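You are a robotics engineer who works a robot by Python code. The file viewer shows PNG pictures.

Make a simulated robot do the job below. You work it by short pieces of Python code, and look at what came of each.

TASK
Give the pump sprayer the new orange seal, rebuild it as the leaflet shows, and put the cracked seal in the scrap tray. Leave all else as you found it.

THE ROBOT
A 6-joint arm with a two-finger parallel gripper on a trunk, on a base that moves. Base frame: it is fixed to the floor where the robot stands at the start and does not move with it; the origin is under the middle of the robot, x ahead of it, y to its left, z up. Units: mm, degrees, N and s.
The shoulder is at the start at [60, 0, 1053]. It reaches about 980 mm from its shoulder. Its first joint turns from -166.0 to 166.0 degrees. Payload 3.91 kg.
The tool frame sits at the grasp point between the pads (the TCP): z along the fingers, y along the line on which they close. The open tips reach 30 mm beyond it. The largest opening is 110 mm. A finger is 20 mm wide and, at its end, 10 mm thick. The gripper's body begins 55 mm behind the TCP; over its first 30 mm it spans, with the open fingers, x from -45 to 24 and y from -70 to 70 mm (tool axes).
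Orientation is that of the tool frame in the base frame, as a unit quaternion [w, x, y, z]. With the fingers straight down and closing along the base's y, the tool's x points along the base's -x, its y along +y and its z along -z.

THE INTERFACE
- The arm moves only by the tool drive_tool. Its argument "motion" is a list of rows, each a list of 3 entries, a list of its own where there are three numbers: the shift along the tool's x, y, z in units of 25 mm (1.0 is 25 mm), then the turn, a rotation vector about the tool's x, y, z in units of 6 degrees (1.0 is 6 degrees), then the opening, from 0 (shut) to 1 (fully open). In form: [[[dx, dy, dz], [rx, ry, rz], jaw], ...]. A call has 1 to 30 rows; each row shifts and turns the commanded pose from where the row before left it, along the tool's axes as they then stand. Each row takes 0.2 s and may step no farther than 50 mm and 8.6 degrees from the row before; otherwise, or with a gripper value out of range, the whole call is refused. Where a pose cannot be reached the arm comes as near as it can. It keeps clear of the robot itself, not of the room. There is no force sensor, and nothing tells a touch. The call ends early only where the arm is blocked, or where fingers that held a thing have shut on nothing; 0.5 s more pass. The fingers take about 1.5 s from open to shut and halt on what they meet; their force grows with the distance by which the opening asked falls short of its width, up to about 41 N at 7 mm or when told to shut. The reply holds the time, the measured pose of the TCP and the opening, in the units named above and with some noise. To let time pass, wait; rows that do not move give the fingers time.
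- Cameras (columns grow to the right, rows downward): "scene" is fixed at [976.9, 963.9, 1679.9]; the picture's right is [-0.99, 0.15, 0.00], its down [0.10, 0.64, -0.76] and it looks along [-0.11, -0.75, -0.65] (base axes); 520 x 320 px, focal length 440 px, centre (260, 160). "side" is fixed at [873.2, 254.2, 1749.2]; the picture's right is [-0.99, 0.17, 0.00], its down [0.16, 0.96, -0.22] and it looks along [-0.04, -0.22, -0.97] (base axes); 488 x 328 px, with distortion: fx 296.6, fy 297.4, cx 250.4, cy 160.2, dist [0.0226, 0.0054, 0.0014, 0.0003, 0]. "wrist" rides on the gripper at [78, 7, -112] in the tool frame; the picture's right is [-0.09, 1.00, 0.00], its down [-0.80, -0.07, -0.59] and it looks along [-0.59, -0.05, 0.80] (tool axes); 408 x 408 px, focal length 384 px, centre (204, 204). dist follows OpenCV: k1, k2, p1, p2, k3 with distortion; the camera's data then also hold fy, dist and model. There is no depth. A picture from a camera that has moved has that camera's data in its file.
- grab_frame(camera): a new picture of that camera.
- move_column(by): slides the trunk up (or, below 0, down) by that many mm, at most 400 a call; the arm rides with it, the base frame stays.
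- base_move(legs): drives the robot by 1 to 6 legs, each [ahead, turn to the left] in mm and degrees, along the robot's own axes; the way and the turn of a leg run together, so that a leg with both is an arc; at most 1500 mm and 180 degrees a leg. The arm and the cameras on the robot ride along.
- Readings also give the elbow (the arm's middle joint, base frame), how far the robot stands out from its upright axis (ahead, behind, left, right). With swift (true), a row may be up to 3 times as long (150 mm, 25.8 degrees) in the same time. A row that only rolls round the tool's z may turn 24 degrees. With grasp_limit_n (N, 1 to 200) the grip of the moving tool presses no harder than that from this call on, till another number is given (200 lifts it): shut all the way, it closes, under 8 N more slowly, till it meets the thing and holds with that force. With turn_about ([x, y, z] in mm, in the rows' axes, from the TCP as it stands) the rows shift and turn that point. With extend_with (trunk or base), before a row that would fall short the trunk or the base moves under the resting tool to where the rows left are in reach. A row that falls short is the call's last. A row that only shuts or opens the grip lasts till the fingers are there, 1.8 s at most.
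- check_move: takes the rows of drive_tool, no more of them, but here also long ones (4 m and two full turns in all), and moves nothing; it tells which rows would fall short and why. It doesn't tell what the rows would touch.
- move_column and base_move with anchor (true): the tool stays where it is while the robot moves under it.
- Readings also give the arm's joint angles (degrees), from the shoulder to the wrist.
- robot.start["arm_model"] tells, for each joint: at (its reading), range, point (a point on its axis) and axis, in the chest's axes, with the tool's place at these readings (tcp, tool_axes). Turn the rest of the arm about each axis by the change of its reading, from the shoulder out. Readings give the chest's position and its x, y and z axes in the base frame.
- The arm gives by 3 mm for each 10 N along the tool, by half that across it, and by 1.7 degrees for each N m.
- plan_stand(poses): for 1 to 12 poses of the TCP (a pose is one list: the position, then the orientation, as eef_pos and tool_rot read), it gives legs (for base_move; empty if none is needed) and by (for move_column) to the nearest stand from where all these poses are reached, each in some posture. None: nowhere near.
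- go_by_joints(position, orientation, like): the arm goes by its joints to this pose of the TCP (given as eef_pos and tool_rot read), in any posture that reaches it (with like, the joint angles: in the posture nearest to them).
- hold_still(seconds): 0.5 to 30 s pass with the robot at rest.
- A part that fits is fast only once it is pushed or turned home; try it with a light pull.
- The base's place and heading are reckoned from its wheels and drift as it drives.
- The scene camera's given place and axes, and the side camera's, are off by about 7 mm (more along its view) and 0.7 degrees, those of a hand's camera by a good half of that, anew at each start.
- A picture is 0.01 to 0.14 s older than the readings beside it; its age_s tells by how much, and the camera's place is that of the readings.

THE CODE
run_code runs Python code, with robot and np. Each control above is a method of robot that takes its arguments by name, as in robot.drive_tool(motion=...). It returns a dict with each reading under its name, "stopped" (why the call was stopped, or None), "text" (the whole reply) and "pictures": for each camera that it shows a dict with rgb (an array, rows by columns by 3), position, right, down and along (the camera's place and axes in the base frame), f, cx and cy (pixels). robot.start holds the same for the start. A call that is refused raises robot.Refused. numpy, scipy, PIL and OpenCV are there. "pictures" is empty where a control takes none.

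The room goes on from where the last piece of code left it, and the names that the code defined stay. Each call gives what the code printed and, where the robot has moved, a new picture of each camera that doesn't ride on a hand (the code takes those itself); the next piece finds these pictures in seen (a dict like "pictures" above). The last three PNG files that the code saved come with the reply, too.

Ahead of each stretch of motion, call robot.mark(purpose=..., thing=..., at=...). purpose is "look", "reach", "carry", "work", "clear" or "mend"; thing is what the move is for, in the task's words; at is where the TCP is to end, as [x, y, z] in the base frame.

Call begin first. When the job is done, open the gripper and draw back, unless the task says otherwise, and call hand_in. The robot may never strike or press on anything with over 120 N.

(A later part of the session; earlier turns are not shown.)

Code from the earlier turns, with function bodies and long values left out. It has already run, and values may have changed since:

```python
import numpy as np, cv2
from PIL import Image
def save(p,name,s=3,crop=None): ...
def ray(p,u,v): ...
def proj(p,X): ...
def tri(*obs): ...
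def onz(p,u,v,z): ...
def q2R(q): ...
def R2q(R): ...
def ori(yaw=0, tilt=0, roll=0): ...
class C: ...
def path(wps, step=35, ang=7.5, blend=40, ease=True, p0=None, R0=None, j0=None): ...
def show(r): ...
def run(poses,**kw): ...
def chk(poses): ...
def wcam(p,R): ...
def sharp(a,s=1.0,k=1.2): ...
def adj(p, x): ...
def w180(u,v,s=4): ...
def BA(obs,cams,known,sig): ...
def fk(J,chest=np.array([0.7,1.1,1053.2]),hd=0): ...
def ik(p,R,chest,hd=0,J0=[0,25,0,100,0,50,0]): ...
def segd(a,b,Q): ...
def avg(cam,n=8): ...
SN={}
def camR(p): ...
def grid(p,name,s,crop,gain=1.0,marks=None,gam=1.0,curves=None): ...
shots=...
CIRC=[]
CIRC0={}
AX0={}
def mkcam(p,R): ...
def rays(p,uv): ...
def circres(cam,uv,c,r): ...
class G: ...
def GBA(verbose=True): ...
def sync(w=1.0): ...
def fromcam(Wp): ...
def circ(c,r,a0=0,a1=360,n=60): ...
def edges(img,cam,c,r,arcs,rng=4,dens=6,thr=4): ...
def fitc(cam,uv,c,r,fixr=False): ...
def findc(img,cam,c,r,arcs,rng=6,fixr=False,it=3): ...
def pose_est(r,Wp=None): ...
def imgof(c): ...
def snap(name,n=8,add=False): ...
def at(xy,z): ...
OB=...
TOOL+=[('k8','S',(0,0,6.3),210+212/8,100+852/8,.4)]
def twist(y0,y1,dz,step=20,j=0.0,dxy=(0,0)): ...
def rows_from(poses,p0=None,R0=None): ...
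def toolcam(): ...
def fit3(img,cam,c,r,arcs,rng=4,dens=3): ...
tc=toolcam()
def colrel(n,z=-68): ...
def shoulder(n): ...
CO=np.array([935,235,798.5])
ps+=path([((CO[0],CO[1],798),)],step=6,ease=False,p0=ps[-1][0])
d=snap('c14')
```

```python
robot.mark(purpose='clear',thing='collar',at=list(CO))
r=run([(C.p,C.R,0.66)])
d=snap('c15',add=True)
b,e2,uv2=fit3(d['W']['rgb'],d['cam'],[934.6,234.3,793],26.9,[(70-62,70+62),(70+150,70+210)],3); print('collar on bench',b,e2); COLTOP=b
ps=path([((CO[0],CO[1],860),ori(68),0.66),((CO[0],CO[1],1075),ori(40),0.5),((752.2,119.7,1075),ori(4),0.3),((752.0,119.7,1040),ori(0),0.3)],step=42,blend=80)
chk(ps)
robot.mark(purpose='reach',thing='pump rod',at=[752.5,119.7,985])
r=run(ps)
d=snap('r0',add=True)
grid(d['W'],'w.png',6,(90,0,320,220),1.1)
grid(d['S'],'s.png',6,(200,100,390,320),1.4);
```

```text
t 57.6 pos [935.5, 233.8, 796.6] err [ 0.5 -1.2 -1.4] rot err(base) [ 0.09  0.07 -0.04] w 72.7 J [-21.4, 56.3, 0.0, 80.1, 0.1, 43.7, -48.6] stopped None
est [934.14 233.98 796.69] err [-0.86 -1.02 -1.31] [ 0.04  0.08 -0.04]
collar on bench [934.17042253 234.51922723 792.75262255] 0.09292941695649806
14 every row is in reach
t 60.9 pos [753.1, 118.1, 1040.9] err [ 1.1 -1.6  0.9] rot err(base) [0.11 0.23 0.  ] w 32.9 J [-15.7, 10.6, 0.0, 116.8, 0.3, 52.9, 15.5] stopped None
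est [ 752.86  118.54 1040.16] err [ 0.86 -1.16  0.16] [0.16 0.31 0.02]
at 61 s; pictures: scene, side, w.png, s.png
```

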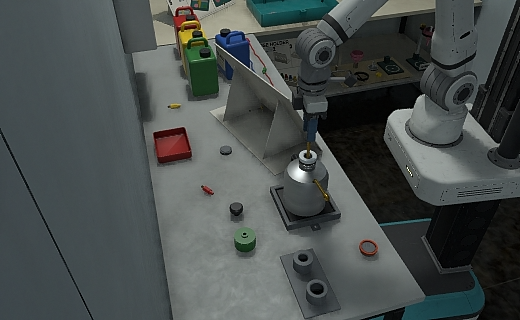

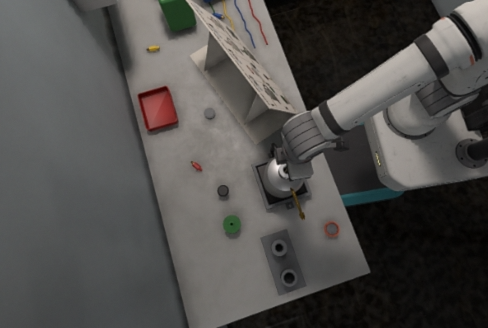

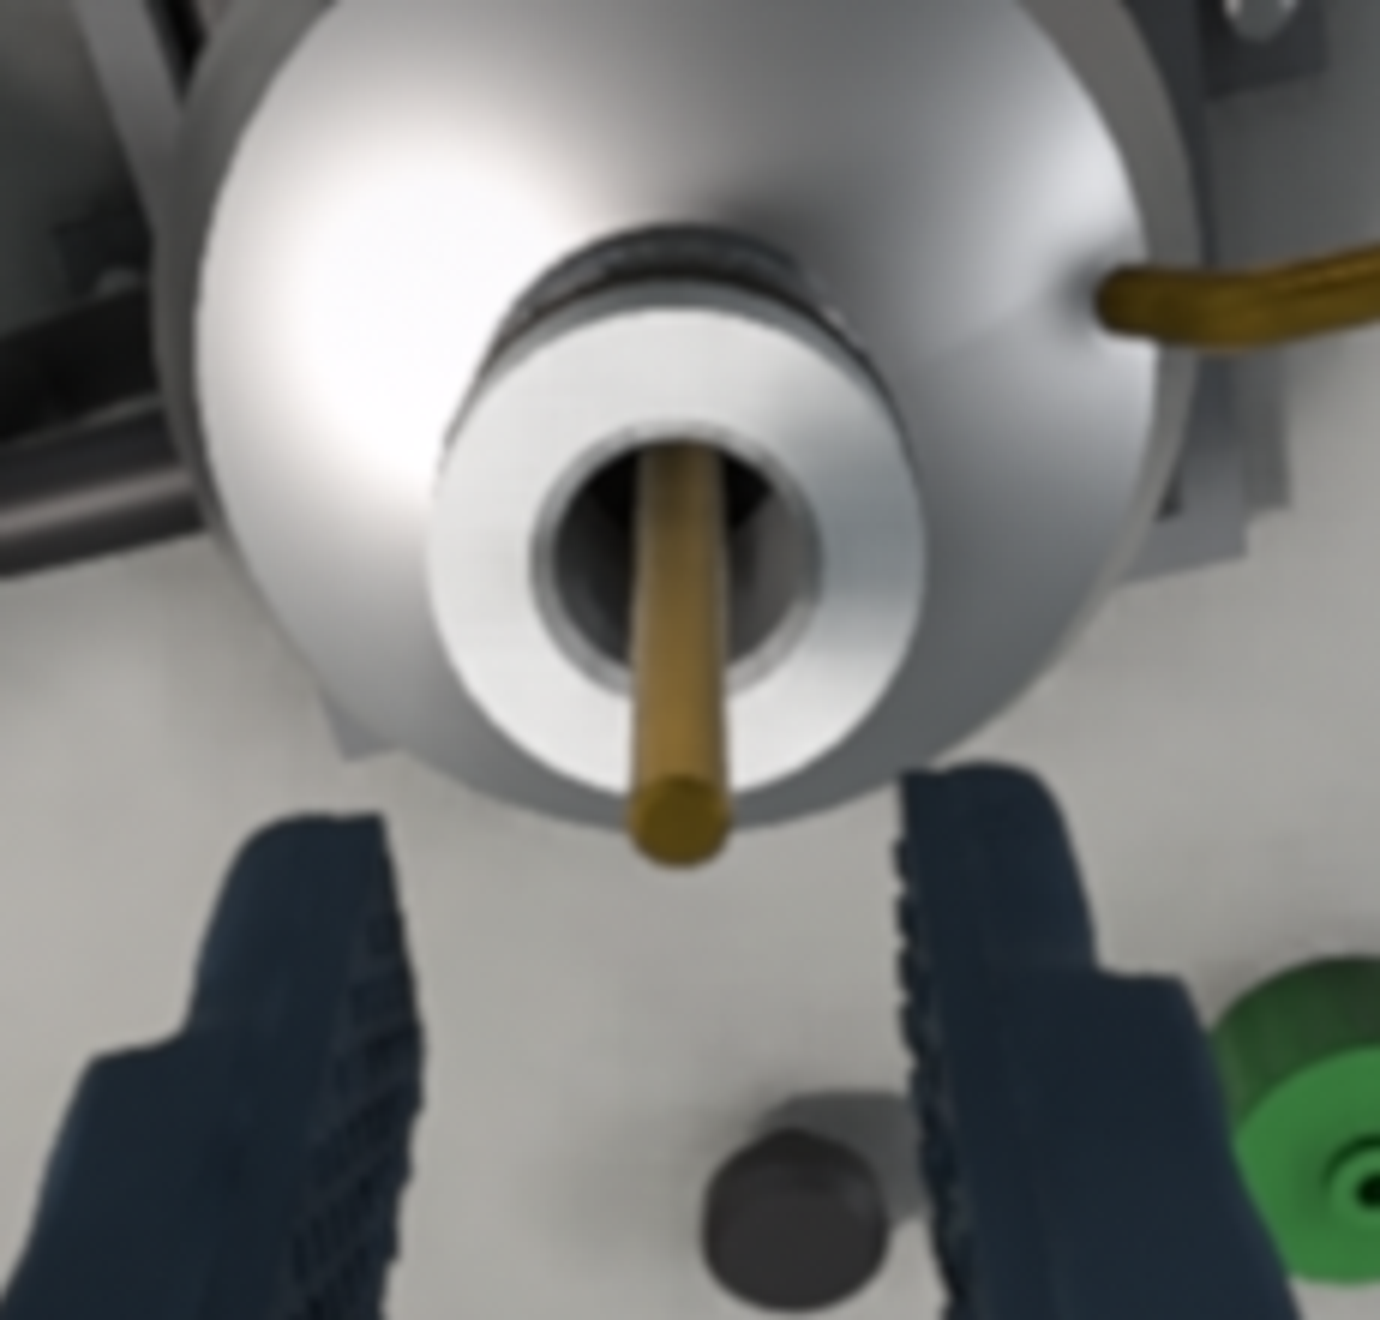

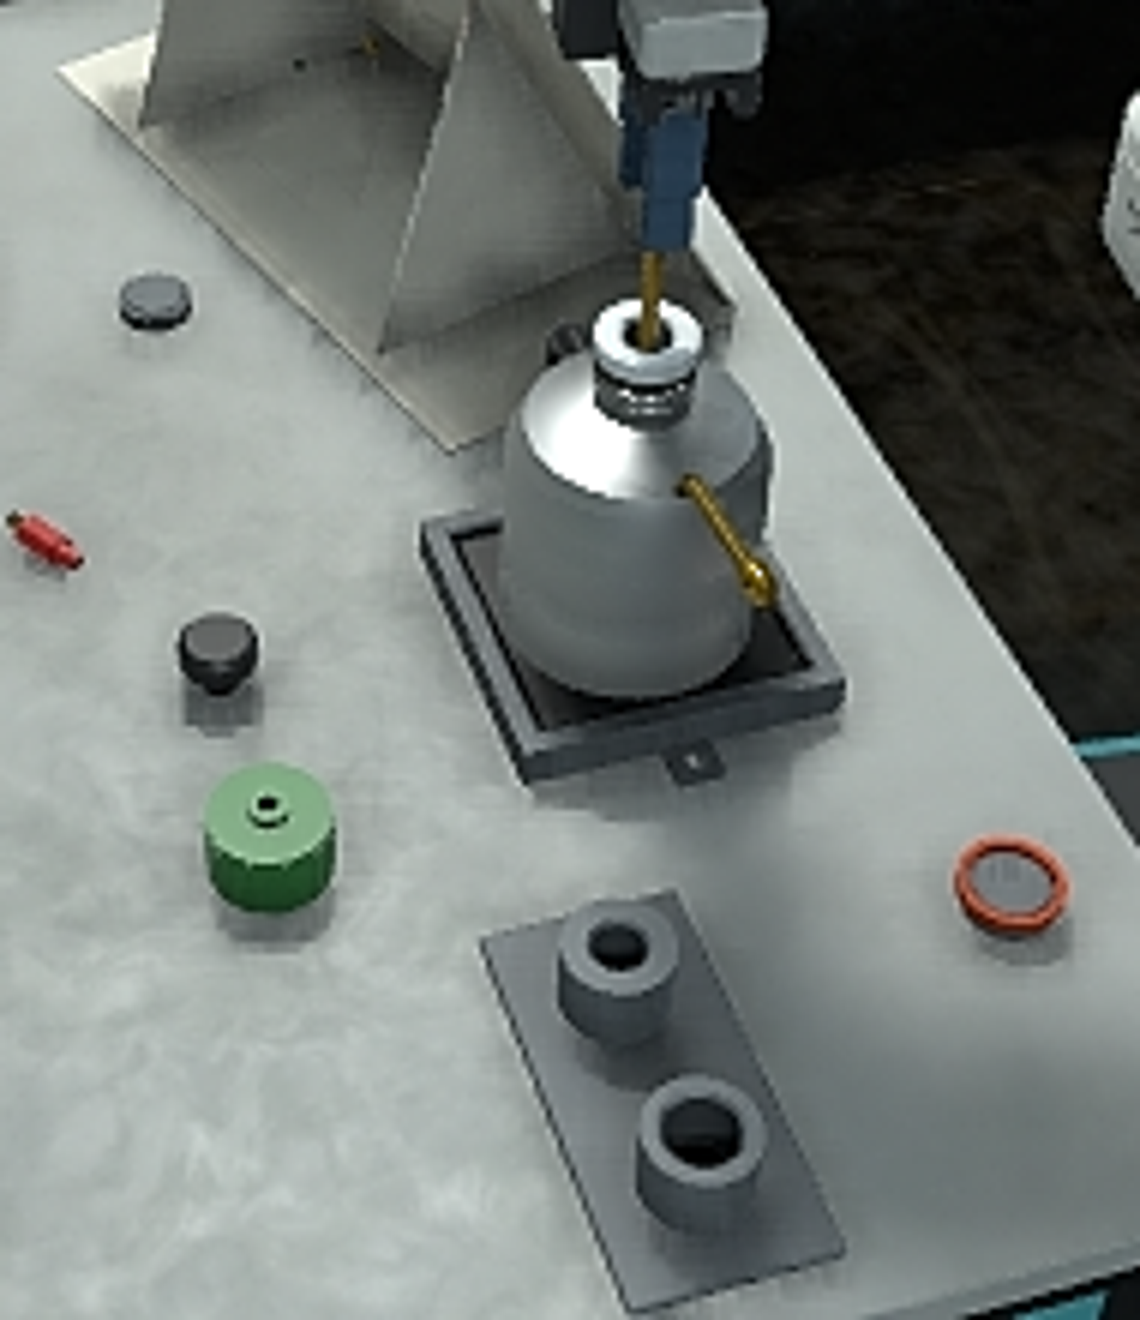

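```python
def imgof(c,n='r0'): return SN[n][c]['rgb'] if c in('S','D') else SN[c]['W']['rgb']
AX0['spr2']=(752.6,119.8); CIRC0['flange']=('spr2',945,22.5); CIRC0['bore']=('spr2',945,13)
for n,c,arcs,r_ in [('flange','r0',[(20,110),(140,220),(285,340)],22.8),('flange','c13',[(70+135,70+225),(70+90,70+110),(70+250,70+270)],22.8),('flange','S',[(170,245),(275,360)],22.8),('bore','r0',[(215,330)],13.2)]:
    cc,rr,e,uv=findc(imgof(c),G.cs[c],[752.6,119.8,945],r_,arcs,3 if c!='S' else 1.5,fixr=c=='S'); print(n,c,cc.round(2),round(rr,2),round(e,2)); CIRC.append((n,c,uv,.3 if c!='S' else .8))
OB+=[('rodtop','r0',90+680/6,822/6,.3),('rodtop','S',280+469/16,130+155/16,.4),('rodtop','c12',(1208-816)/2,498/2,1.0)]
shots['c12']=(SN['c12']['mp'],SN['c12']['mR'],False)
AX0['ring']=(625,300); CIRC0['ringo']=('ring',773,22)
for c in ['c13','S','D']:
    cc,rr,e,uv=findc(imgof(c),G.cs[c],[624.5,300.5,773],22.5,[(0,354)],2.0); print('ring',c,cc.round(2),round(rr,2),round(e,2))
def centroid(img,box,fn):
    a=img[box[1]:box[3],box[0]:box[2]]; w=fn(a); yy,xx=np.mgrid[box[1]:box[3],box[0]:box[2]]; return float((w*(xx+.5)).sum()/w.sum()),float((w*(yy+.5)).sum()/w.sum())
def ellc(img,box):
    a=img[box[1]:box[3],box[0]:box[2]]; w=a[...,0]-a[...,2]; w=cv2.resize(w,None,fx=8,fy=8,interpolation=cv2.INTER_CUBIC)
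    m=(w>0.45*np.percentile(w,98)).astype(np.uint8); cs_,_=cv2.findContours(m,cv2.RETR_EXTERNAL,cv2.CHAIN_APPROX_NONE); e=cv2.fitEllipse(max(cs_,key=len)); return box[0]+(e[0][0]+.5)/8,box[1]+(e[0][1]+.5)/8,np.array(e[1])/8
del AX0['ring'],CIRC0['ringo']
OB=[o for o in OB if o[0] not in('ring','st1','st2')]
for c,box in [('c13',(348,103,406,158)),('S',(354,234,384,262)),('D',(320,217,344,242))]:
    u,v,s=ellc(imgof(c),box); print(c,u,v,s); OB.append(('ring',c,u,v,.3))
OB+=[('st1','S',200+619/6,100+946/6,.3),('st2','S',200+702/6,100+1131/6,.3),('st1','D',235+353/8,130+941/8,.3),('st2','D',235+433/8,130+1181/8,.3)]
TOOL+=[('c15','S',(0,0.4,-1.0),200+268/6,100+804/6,.4)]
u,v=centroid(imgof('D'),(218,210,246,240),lambda a:np.clip(a[...,1]-a[...,0]-5,0,25)); print(u,v)
TOOL+=[('c15','D',(0,0.4,17),u,v,.5)]
GBA()
for k in ['rodtop','ring','st1','st2','trayA','trayB','trayC','trayD','leafTopNear','leafTopFar','disc']: print(k,G.pts[k].round(1))
cu=[proj(G.cs['S'],circ(G.pts[k]+[0,0,dz],r_)) for k,r_,dz in [('st1',11,0),('st1',23,0),('st1',23,-37),('st2',15,0),('st2',24,0),('st2',24,-37)]]
grid(SN['r0']['S'],'s.png',18,(280,240,340,315),1.6,curves=cu);
```

```text
flange r0 [752.46 119.97 945.  ] 22.65 0.11
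flange c13 [751.23 116.98 945.  ] 21.91 0.87
flange S [752.28 118.77 945.  ] 22.8 0.16
bore r0 [753.71 117.2  945.  ] 10.43 0.72
ring c13 [624.19 301.31 773.  ] 23.07 0.3
ring S [624.79 299.99 773.  ] 21.79 0.88
ring D [624.09 302.07 773.  ] 23.39 0.61
c13 377.8251323699951 131.08456802368164 [37.39254379 46.91365051]
S 368.6144151687622 247.23358249664307 [15.76563263 19.66945457]
D 331.955997467041 229.06573963165283 [16.36225891 17.45417595]
231.85857073486565 224.4369537067012
S [ 1.95 -0.96  0.18  0.09 -0.75  1.02] D [ 0.43  3.65 -5.49 -0.05 -0.27  0.23] HE [-3.55  3.39  1.61  0.07  0.51 -0.16] odo/fing [ 1.178e+01  4.360e+00 -1.000e-02 -7.800e-01 -8.000e-01] cost 128.5
knobrim [ 752.3  118.8 1012.6] 18.43
coltop [752.3 118.8 949.4] 27.06
flange [752.  118.7 944.1] 22.7
bore [752.  118.7 946.6] 12.67
rodtop [752.  119.2 996.3]
ring [623.9 300.3 773.7]
st1 [800.6 327.1 799.1]
st2 [786.9 415.6 799.1]
trayA [1193.5 -263.1  780.9]
trayB [1086.8 -266.8  789.6]
trayC [1063.5 -123.9  799. ]
trayD [1169.8 -114.7  790.4]
leafTopNear [ 778.5  -32.8 1023.9]
leafTopFar [ 956.2 -407.2 1024.5]
disc [ 956.5 -155.3  765.5]
at 61 s; pictures: s.png
```

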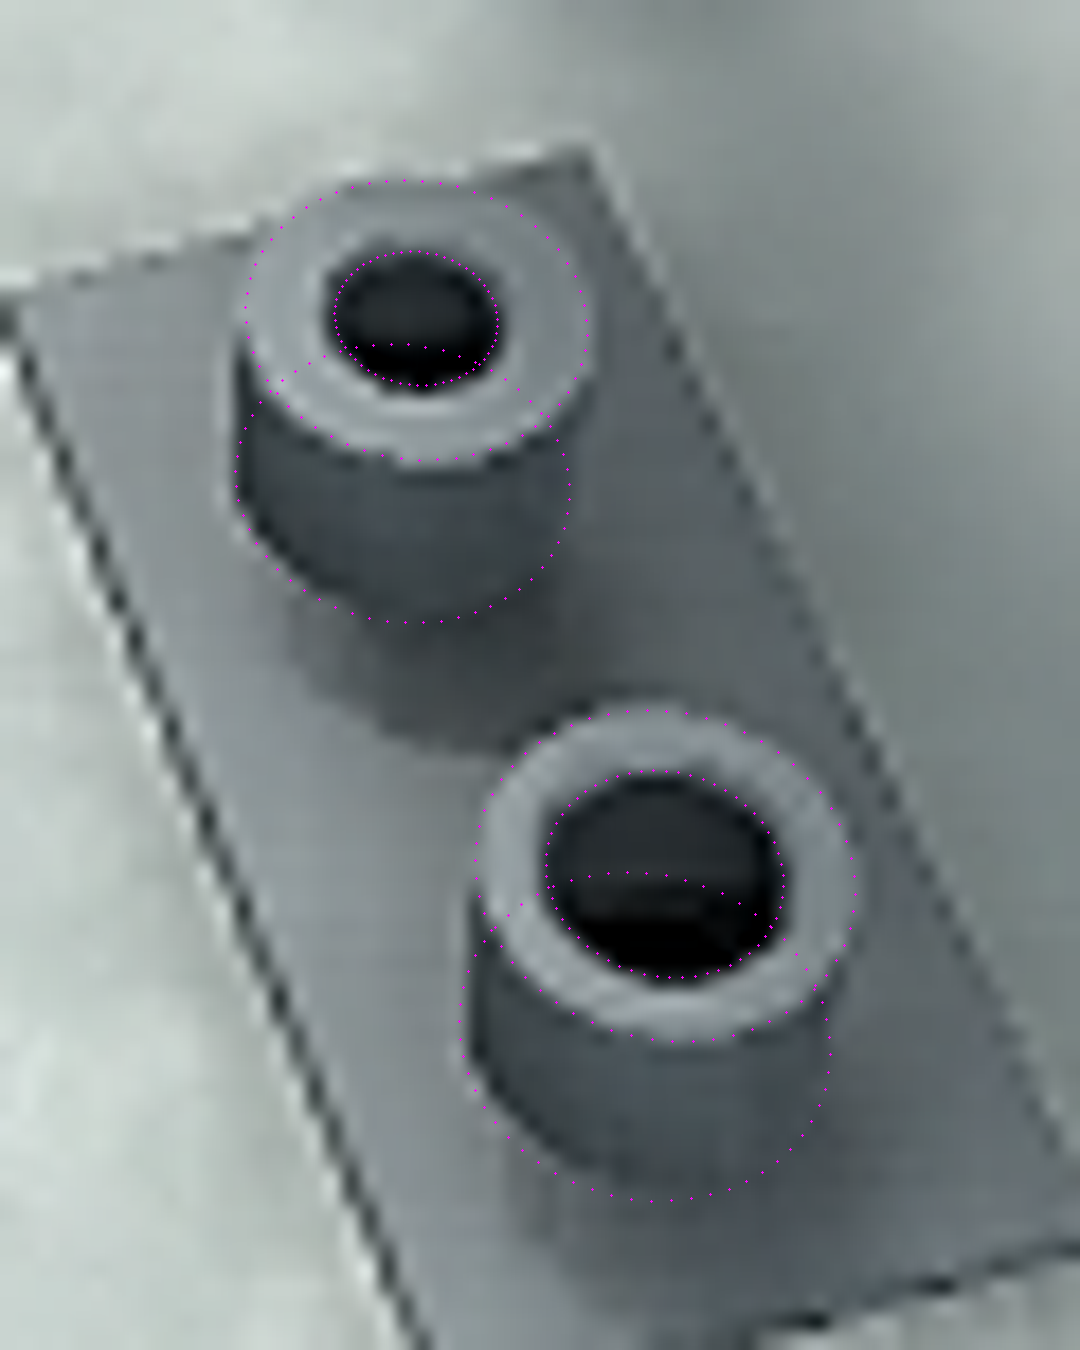

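```python
CIRC[:]=[c for c in CIRC if not(c[0]=='bore' or (c[0]=='flange' and c[1]=='c13'))]; del CIRC0['bore']
GBA()
for k in ['rodtop','ring','st1','st2']: print(k,G.pts[k].round(1))
tc=toolcam()
AX=G.ci['flange'][0][:2].copy()
r=run(path([(at(AX+[-0.6,0.5],987),ori(0),0.2)],step=16))
d=snap('r1')
cc,rr,e,uv=findc(d['W']['rgb'],d['cam'],at(AX,945),22.65,[(110,250)],3,fixr=True); print(cc,e)
grid(d['W'],'w.png',4,(90,0,320,270),1.1);
```

```text
S [ 1.89 -0.51  0.14  0.08 -0.72  1.05] D [ 0.54  4.01 -5.45 -0.07 -0.26  0.27] HE [-3.58  3.36  1.33  0.06  0.53 -0.16] odo/fing [11.85  3.95  0.   -0.77 -1.04] cost 77.6
knobrim [ 752.3  118.8 1012.8] 18.43
coltop [752.3 118.8 949.6] 27.08
flange [752.3 119.7 945. ] 22.69
rodtop [752.7 120.1 996.1]
ring [623.4 300.  773.2]
st1 [800.5 327.1 798.9]
st2 [786.7 415.6 798.8]
t 62.3 pos [752.7, 118.6, 986.4] err [ 1.  -1.6 -0.6] rot err(base) [0.11 0.23 0.11] w 21.9 J [-15.8, 15.2, 0.0, 120.3, 0.3, 44.7, 15.6] stopped None
est [752.34 119.26 987.11] err [ 0.68 -0.93  0.11] [0.18 0.28 0.03]
[752.5331593  119.71138364 945.        ] 0.7105467444748046
at 62 s; pictures: scene, side, w.png
```

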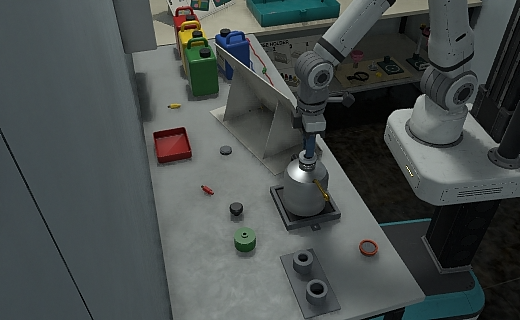

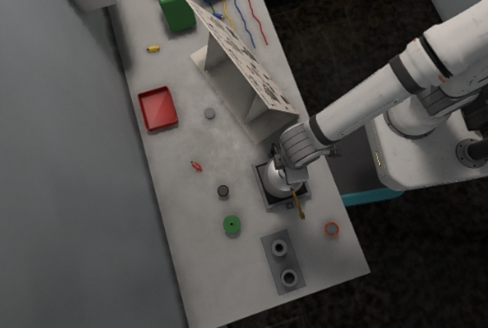

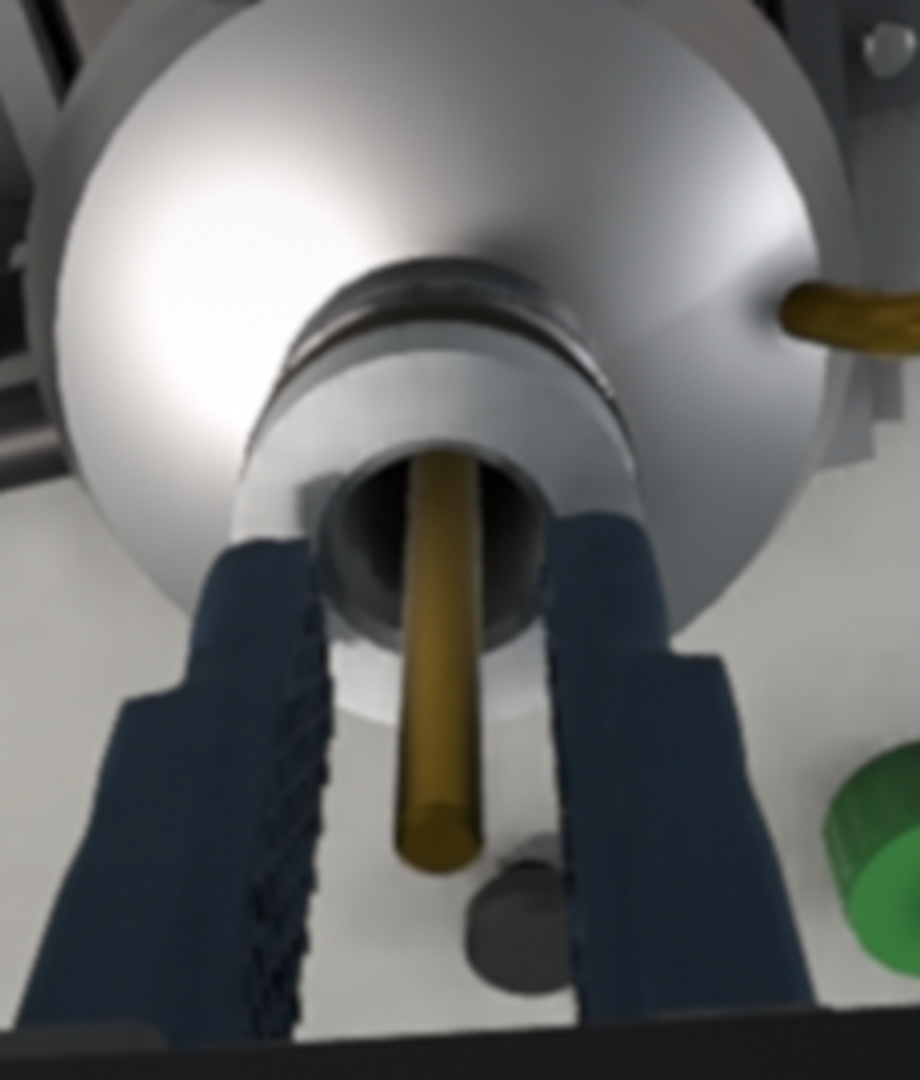

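```python
robot.mark(purpose='work',thing='pump rod',at=[752,120,1130])
ps=[(C.p,C.R,0.0)]+path([(C.p+[0,0,20],C.R,0.0)],step=4,ease=False,j0=0.0)
r=run(ps)
d=snap('r2')
shoulder_z=fit3(d['W']['rgb'],d['cam'],at(AX,894.3),51.3,[(90,140),(220,270)],3)[:2]; print(shoulder_z)
print(fit3(d['W']['rgb'],d['cam'],at(AX,945),22.65,[(80,280)],3)[:2])
grid(d['W'],'w.png',4,(90,0,320,270),1.1);
Image.fromarray(np.hstack([grid(d['S'],None,7,(260,100,360,240),1.4),grid(128+3*(d['S']['rgb']-SN['r0']['S']['rgb']),None,7,(260,100,360,240))])).save('s.png')
```

```text
t 64.2 pos [751.2, 119.4, 1008.5] err [-0.5 -0.8  1.5] rot err(base) [0.11 0.23 0.11] w 6.9 J [-15.9, 13.2, 0.0, 119.1, 0.3, 47.8, 15.7] stopped None
est [ 751.87  119.9  1007.84] err [ 0.21 -0.29  0.84] [0.16 0.24 0.03]
(array([751.88176077, 119.93489099, 896.84079002]), np.float64(0.0667409598799849))
(array([752.35017297, 119.91039038, 944.5874023 ]), np.float64(0.08886423921984571))
at 64 s; pictures: scene, side, w.png, s.png
```

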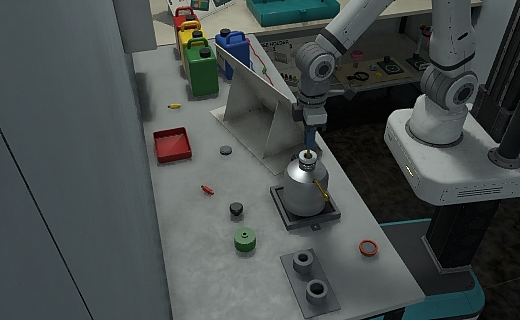

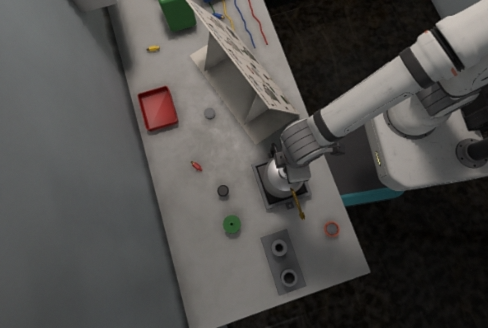

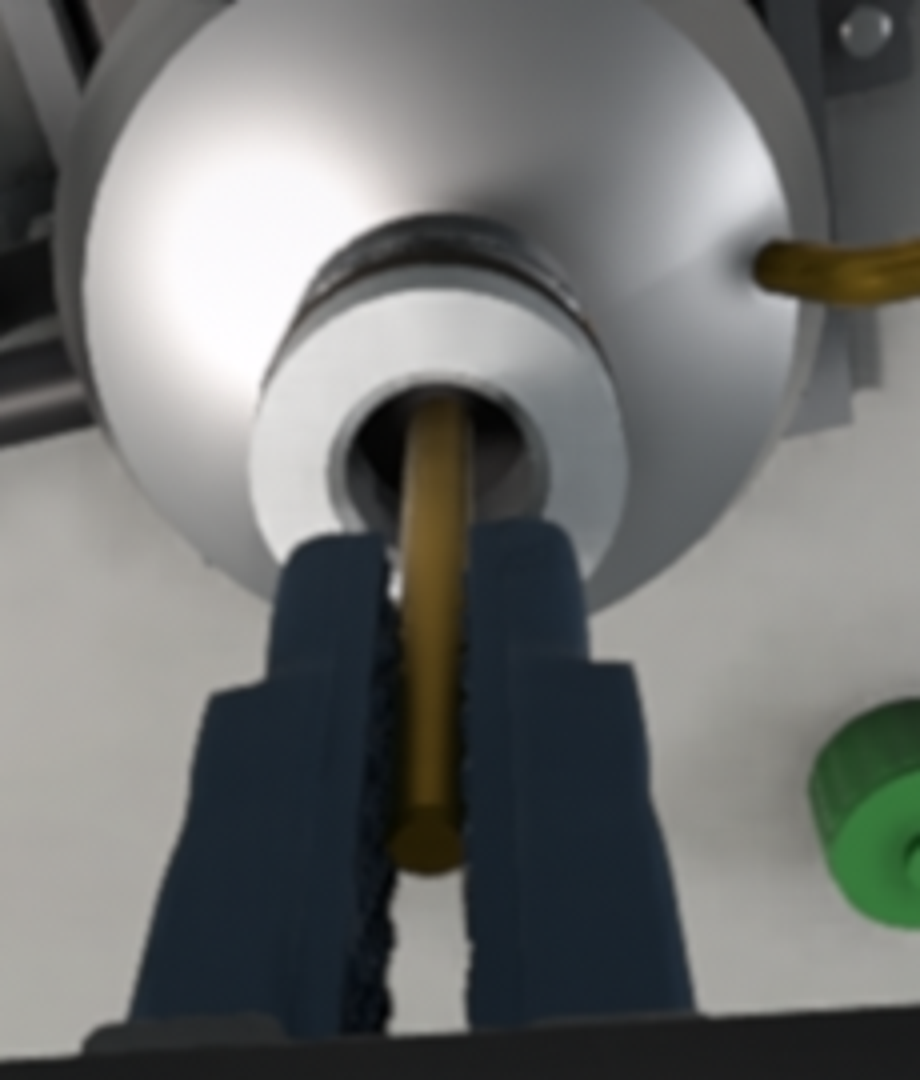

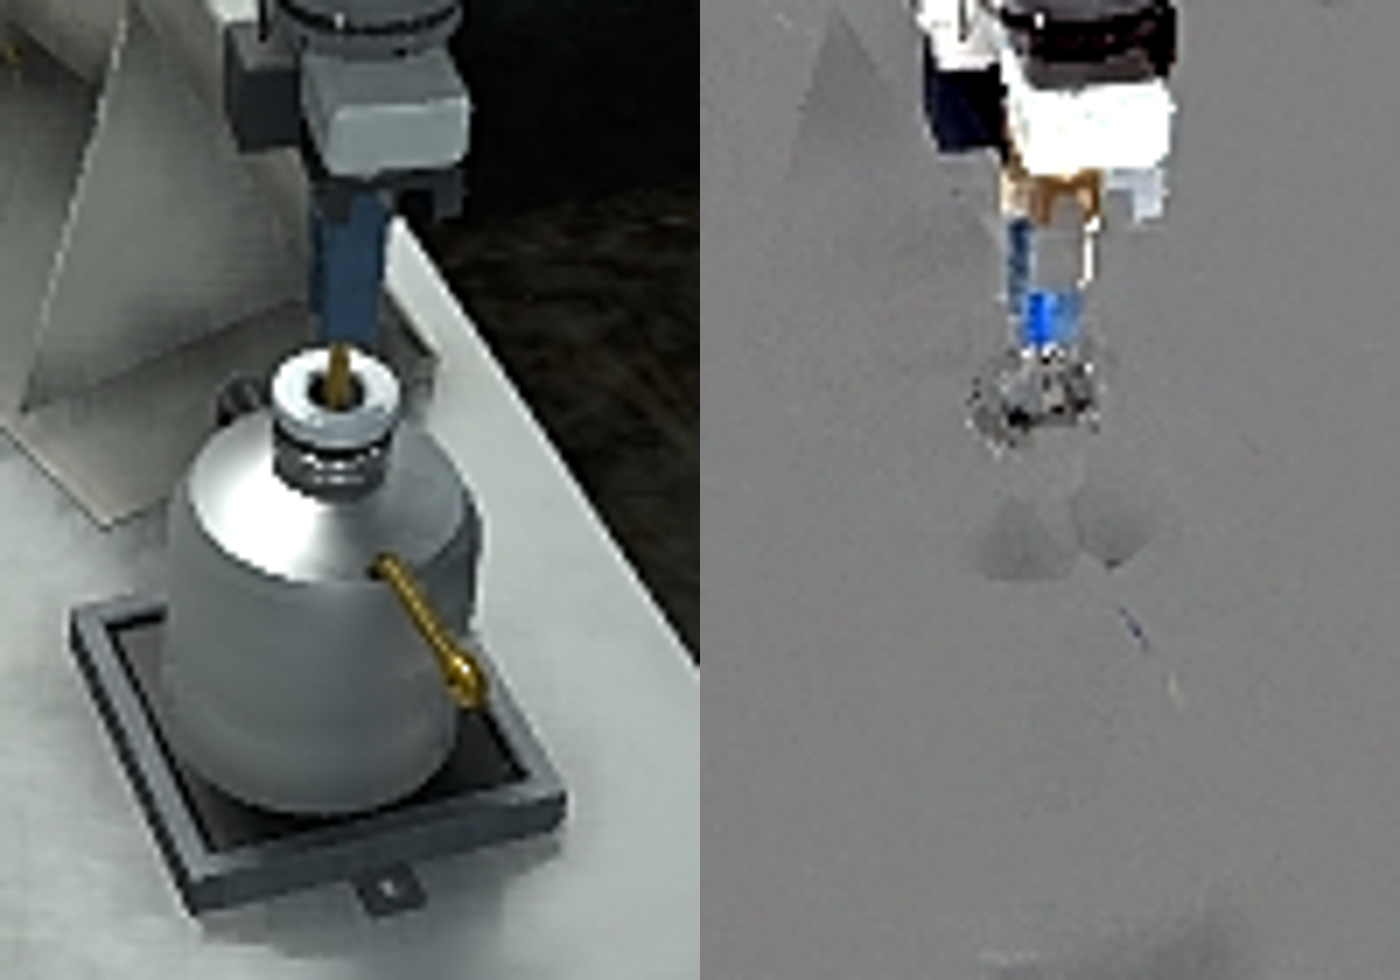

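```python
r=run(path([(at(C.p,1128),)],step=20))
d=snap('r3',add=True)
grid(d['W'],'w.png',6,(120,0,290,170),1.2);
ticks=[proj(G.cs['S'],circ(at(d['mp'],z),9,0,360,24)) for z in (960,970,980,990,1040,1050)]
Image.fromarray(np.hstack([grid(d['S'],None,14,(290,85,340,180),1.7),grid(d['S'],None,14,(290,85,340,180),1.7,curves=ticks)])).save('s.png')
```

```text
t 66.2 pos [750.2, 119.7, 1127.9] err [-1.5 -0.5 -0.1] rot err(base) [0.11 0.23 0.11] w 6.9 J [-15.9, 5.1, 0.0, 108.8, 0.2, 66.3, 15.8] stopped None
est [ 751.17  120.01 1127.84] err [-0.49 -0.18 -0.16] [0.15 0.26 0.03]
at 66 s; pictures: scene, side, w.png, s.png
```

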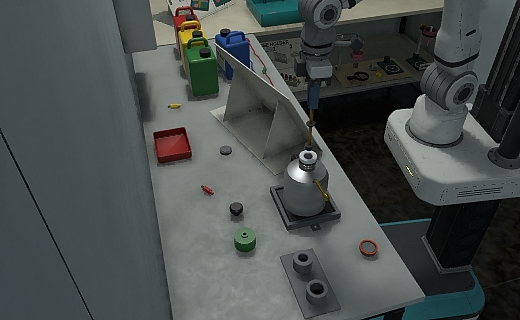

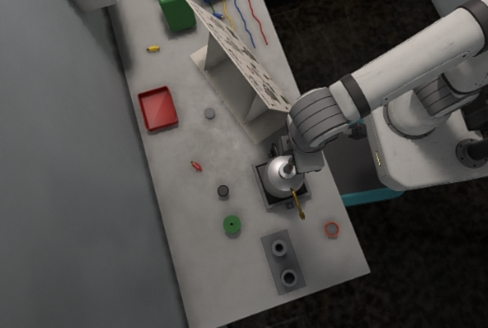

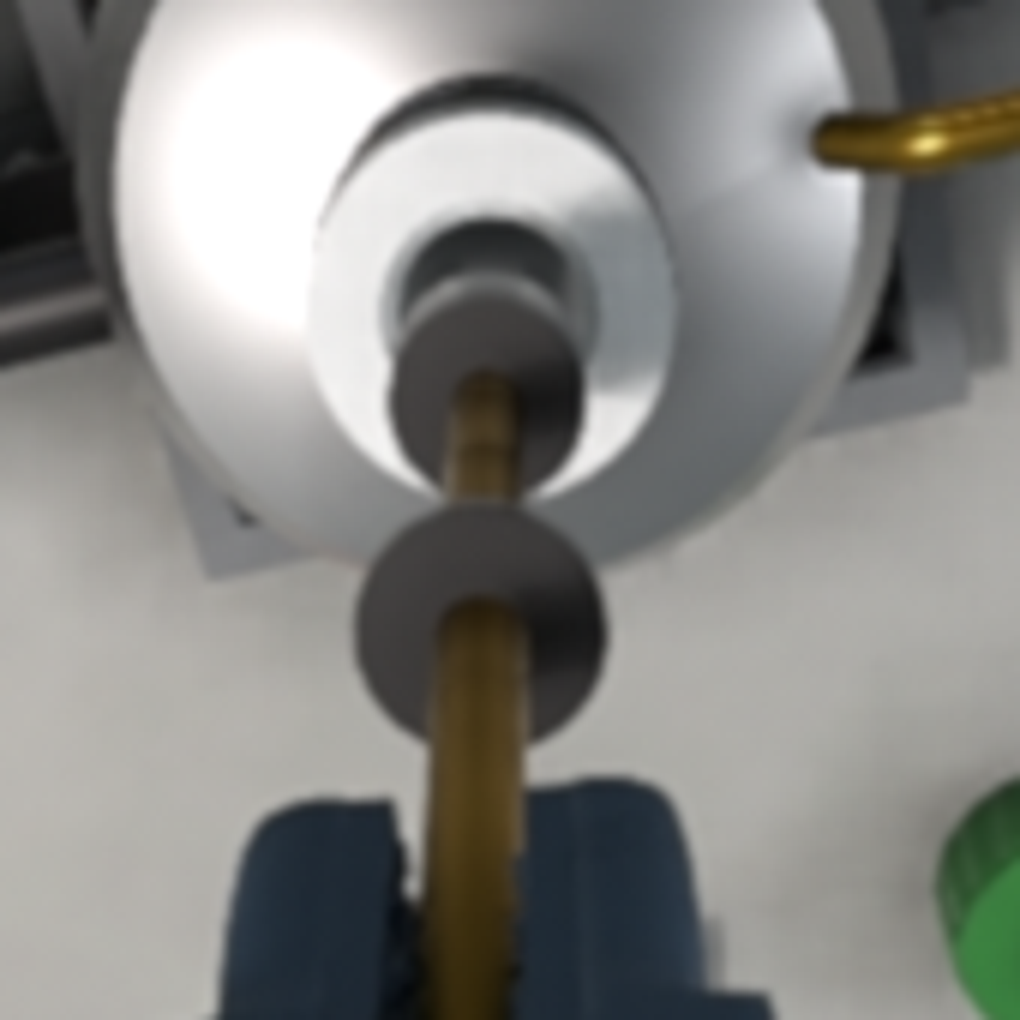

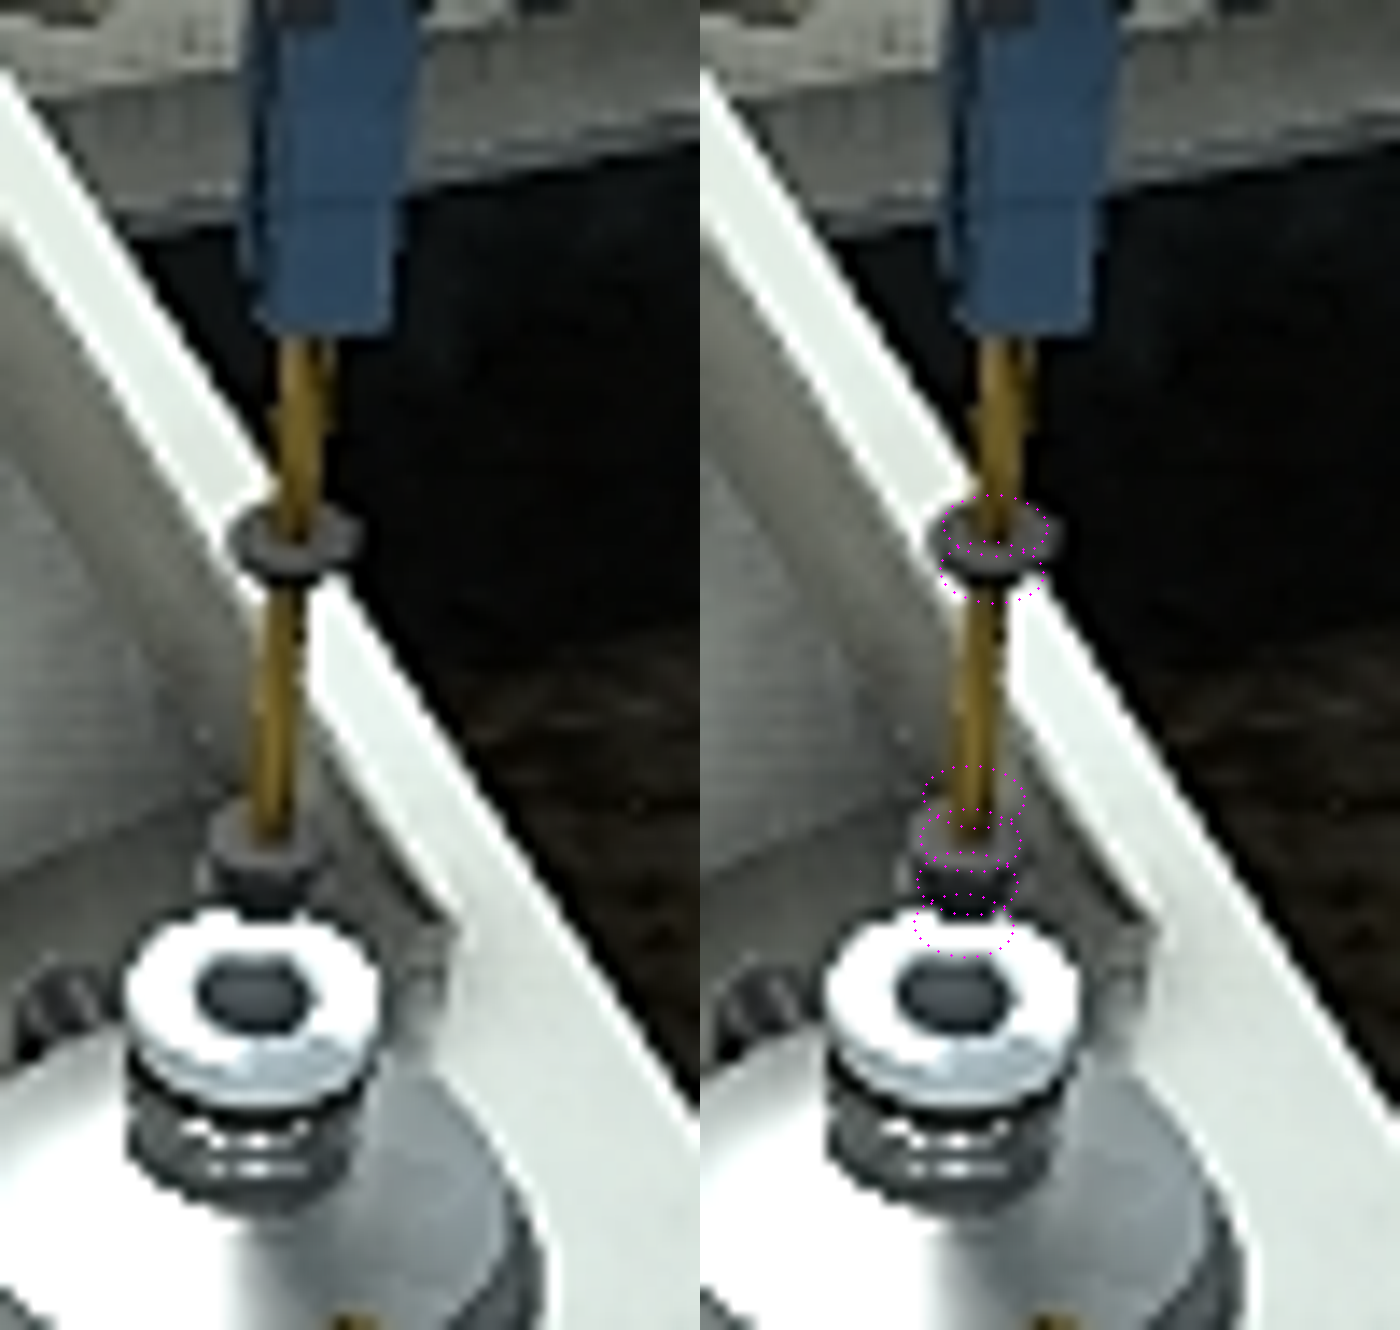

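```python
print('piston',findc(d['W']['rgb'],tc,[0,0,-148],10.6,[(30,110),(250,330)],3)[:3])
print('disc',findc(d['W']['rgb'],tc,[0,0,-80.3],10.3,[(30,120),(240,330)],3)[:3])
print('flange',findc(d['W']['rgb'],d['cam'],at(AX,945),22.65,[(20,80),(130,230),(290,340)],3)[:3])
ST1=G.pts['st1'][:2].copy(); ST2=G.pts['st2'][:2].copy()
ps=path([(at(ST1,1130),ori(0)),(at(ST1,990),)],step=36,blend=75)
ps+=path([(at(ST1,978),)],step=8,ease=False,p0=ps[-1][0])
chk(ps)
robot.mark(purpose='carry',thing='pump rod',at=list(at(ST1,923)))
r=run(ps)
d=snap('r4',add=True)
grid(d['W'],'w.png',8,(130,0,280,150),1.5);
grid(d['S'],'s.png',14,(275,195,345,310),1.7);
grid(d['D'],'d.png',12,(250,210,320,300),1.7);
```

```text
piston (array([ 7.91575740e-01, -6.50060471e-02, -1.48000000e+02]), np.float64(10.851000273202603), np.float64(0.14727589387046283))
disc (array([  0.62664144,  -0.08401272, -80.3       ]), np.float64(10.910913797431412), np.float64(0.17185015541648818))
flange (array([750.99194415, 120.42636309, 945.        ]), np.float64(22.88534835488564), np.float64(0.936685920783412))
13 every row is in reach
t 69.1 pos [801.0, 325.0, 979.2] err [ 0.5 -2.1  1.2] rot err(base) [0.11 0.23 0.11] w 6.9 J [-35.2, 31.6, 0.0, 95.0, 0.3, 53.5, 35.0] stopped None
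est [800.65 325.74 978.92] err [ 0.19 -1.31  0.92] [0.11 0.27 0.05]
at 69 s; pictures: scene, side, w.png, s.png, d.png
```

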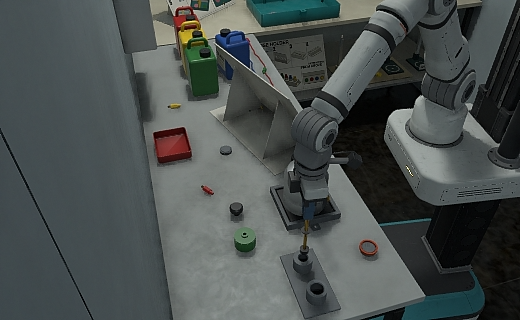

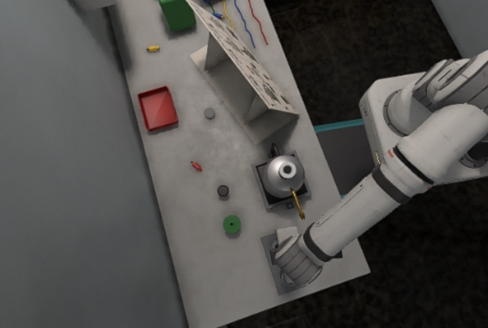

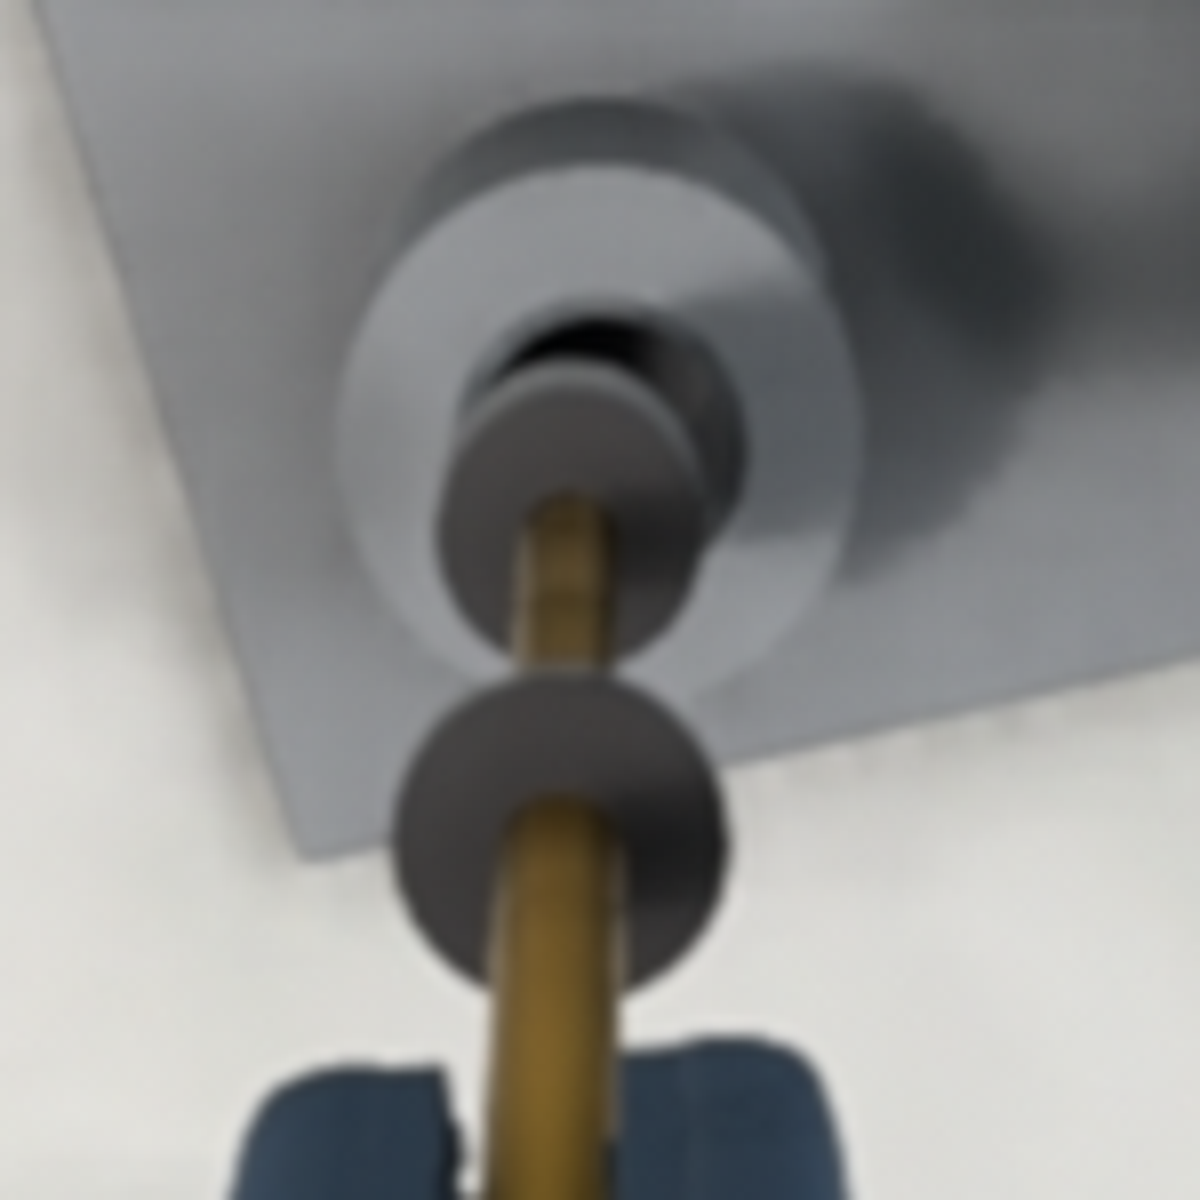

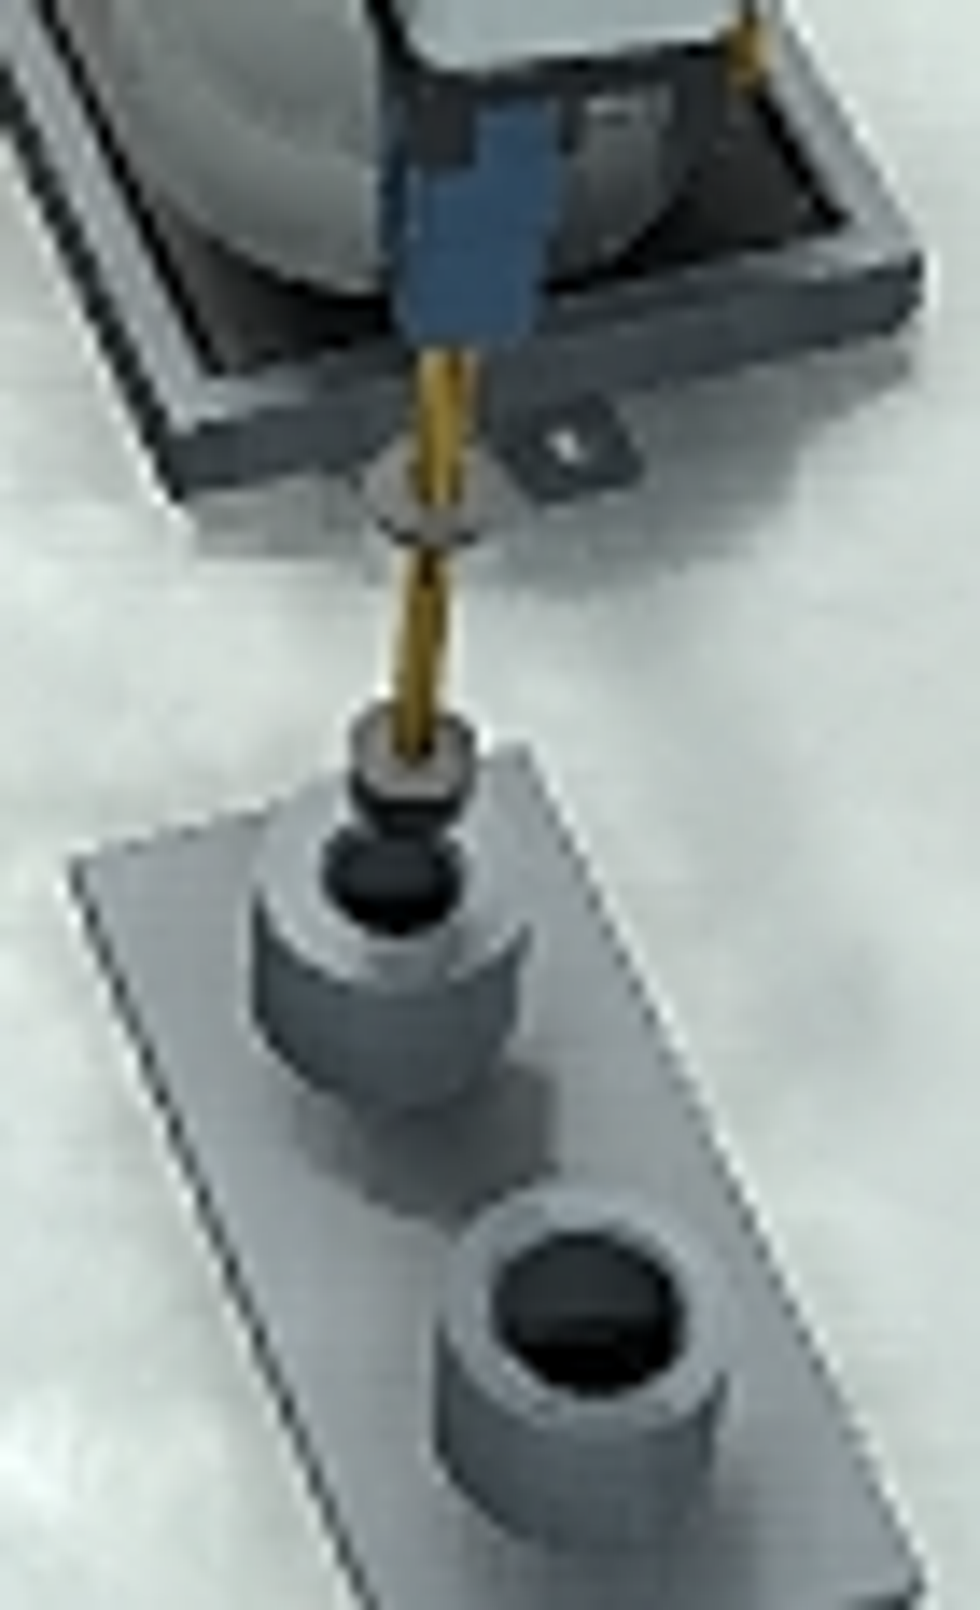

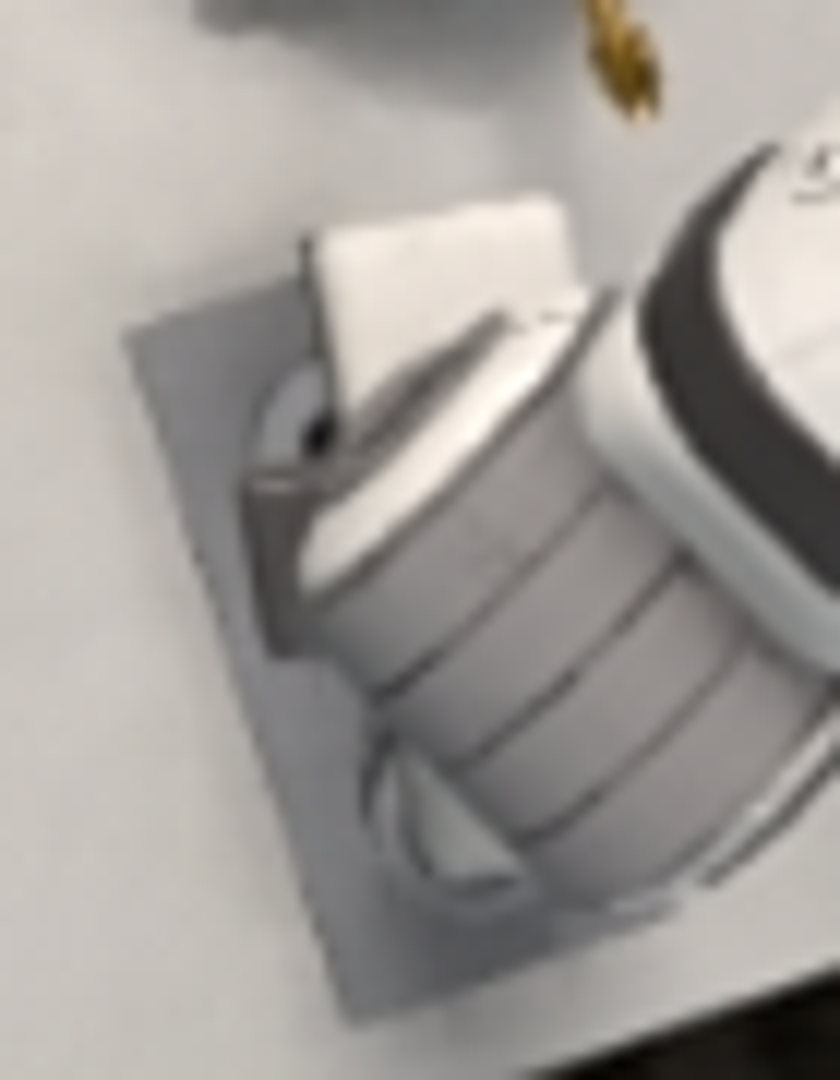

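```python
so,rr,e,uv=findc(d['W']['rgb'],d['cam'],at(ST1+[0,1],799),23.5,[(40,110),(145,250),(290,335)],2.5); print('socket',so,rr,e)
pi_=d['mp']+d['mR'].apply([-0.8,-0.07,148]); print('piston top',pi_, findc(d['W']['rgb'],d['cam'],pi_,10.85,[(30,70),(250,330)],2,fixr=True)[:3])
print('scene piston',(proj(G.cs['S'],pi_)[0]-[275,195])*14,'socket',(proj(G.cs['S'],so)[0]-[275,195])*14)
AX0['s1']=tuple(ST1); CIRC0['sock1']=('s1',799,23.5); CIRC.append(('sock1','r4',uv,.3))
u,v=proj(d['cam'],so)[0]; OB+=[('st1','r4',u,v,.3),('plateA','r4',130+304/8,864/8,.5)]
TOOL+=[('r4','S',(-0.8,-0.07,148),275+413/14,195+752/14,.4),('r3','S',(-0.8,-0.07,148),290+268/14,85+838/14,.5)]
GBA()
for k in ['ring','st1','st2','plateA']: print(k,G.pts[k].round(1))
```

```text
socket [802.50813652 328.36446404 799.        ] 23.887398238559495 0.32643549750890805
piston top [800.73856992 325.94485187 830.92027049] (array([801.05354133, 325.85054664, 830.92027049]), np.float64(10.85), np.float64(0.10084141195442614))
scene piston [400.68588859 757.46329014] socket [383.85023201 884.37193171]
S [ 3.95  0.44  0.44  0.06 -0.73  0.92] D [ 0.96  3.5  -4.27 -0.02 -0.27  0.15] HE [-3.55  3.47  1.5   0.07  0.52 -0.11] odo/fing [11.35  4.78 -0.03 -0.77 -0.88] cost 83.7
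knobrim [ 752.4  118.8 1012.5] 18.45
coltop [752.4 118.8 949.3] 27.1
flange [752.3 119.7 944.6] 22.72
sock1 [801.7 328.2 799. ] 23.86
ring [623.6 300.5 772.4]
st1 [801.5 328.1 799.7]
st2 [787.5 416.2 798.7]
plateA [851.7 291.  763.2]
at 69 s; pictures: none, as the robot has not moved
```

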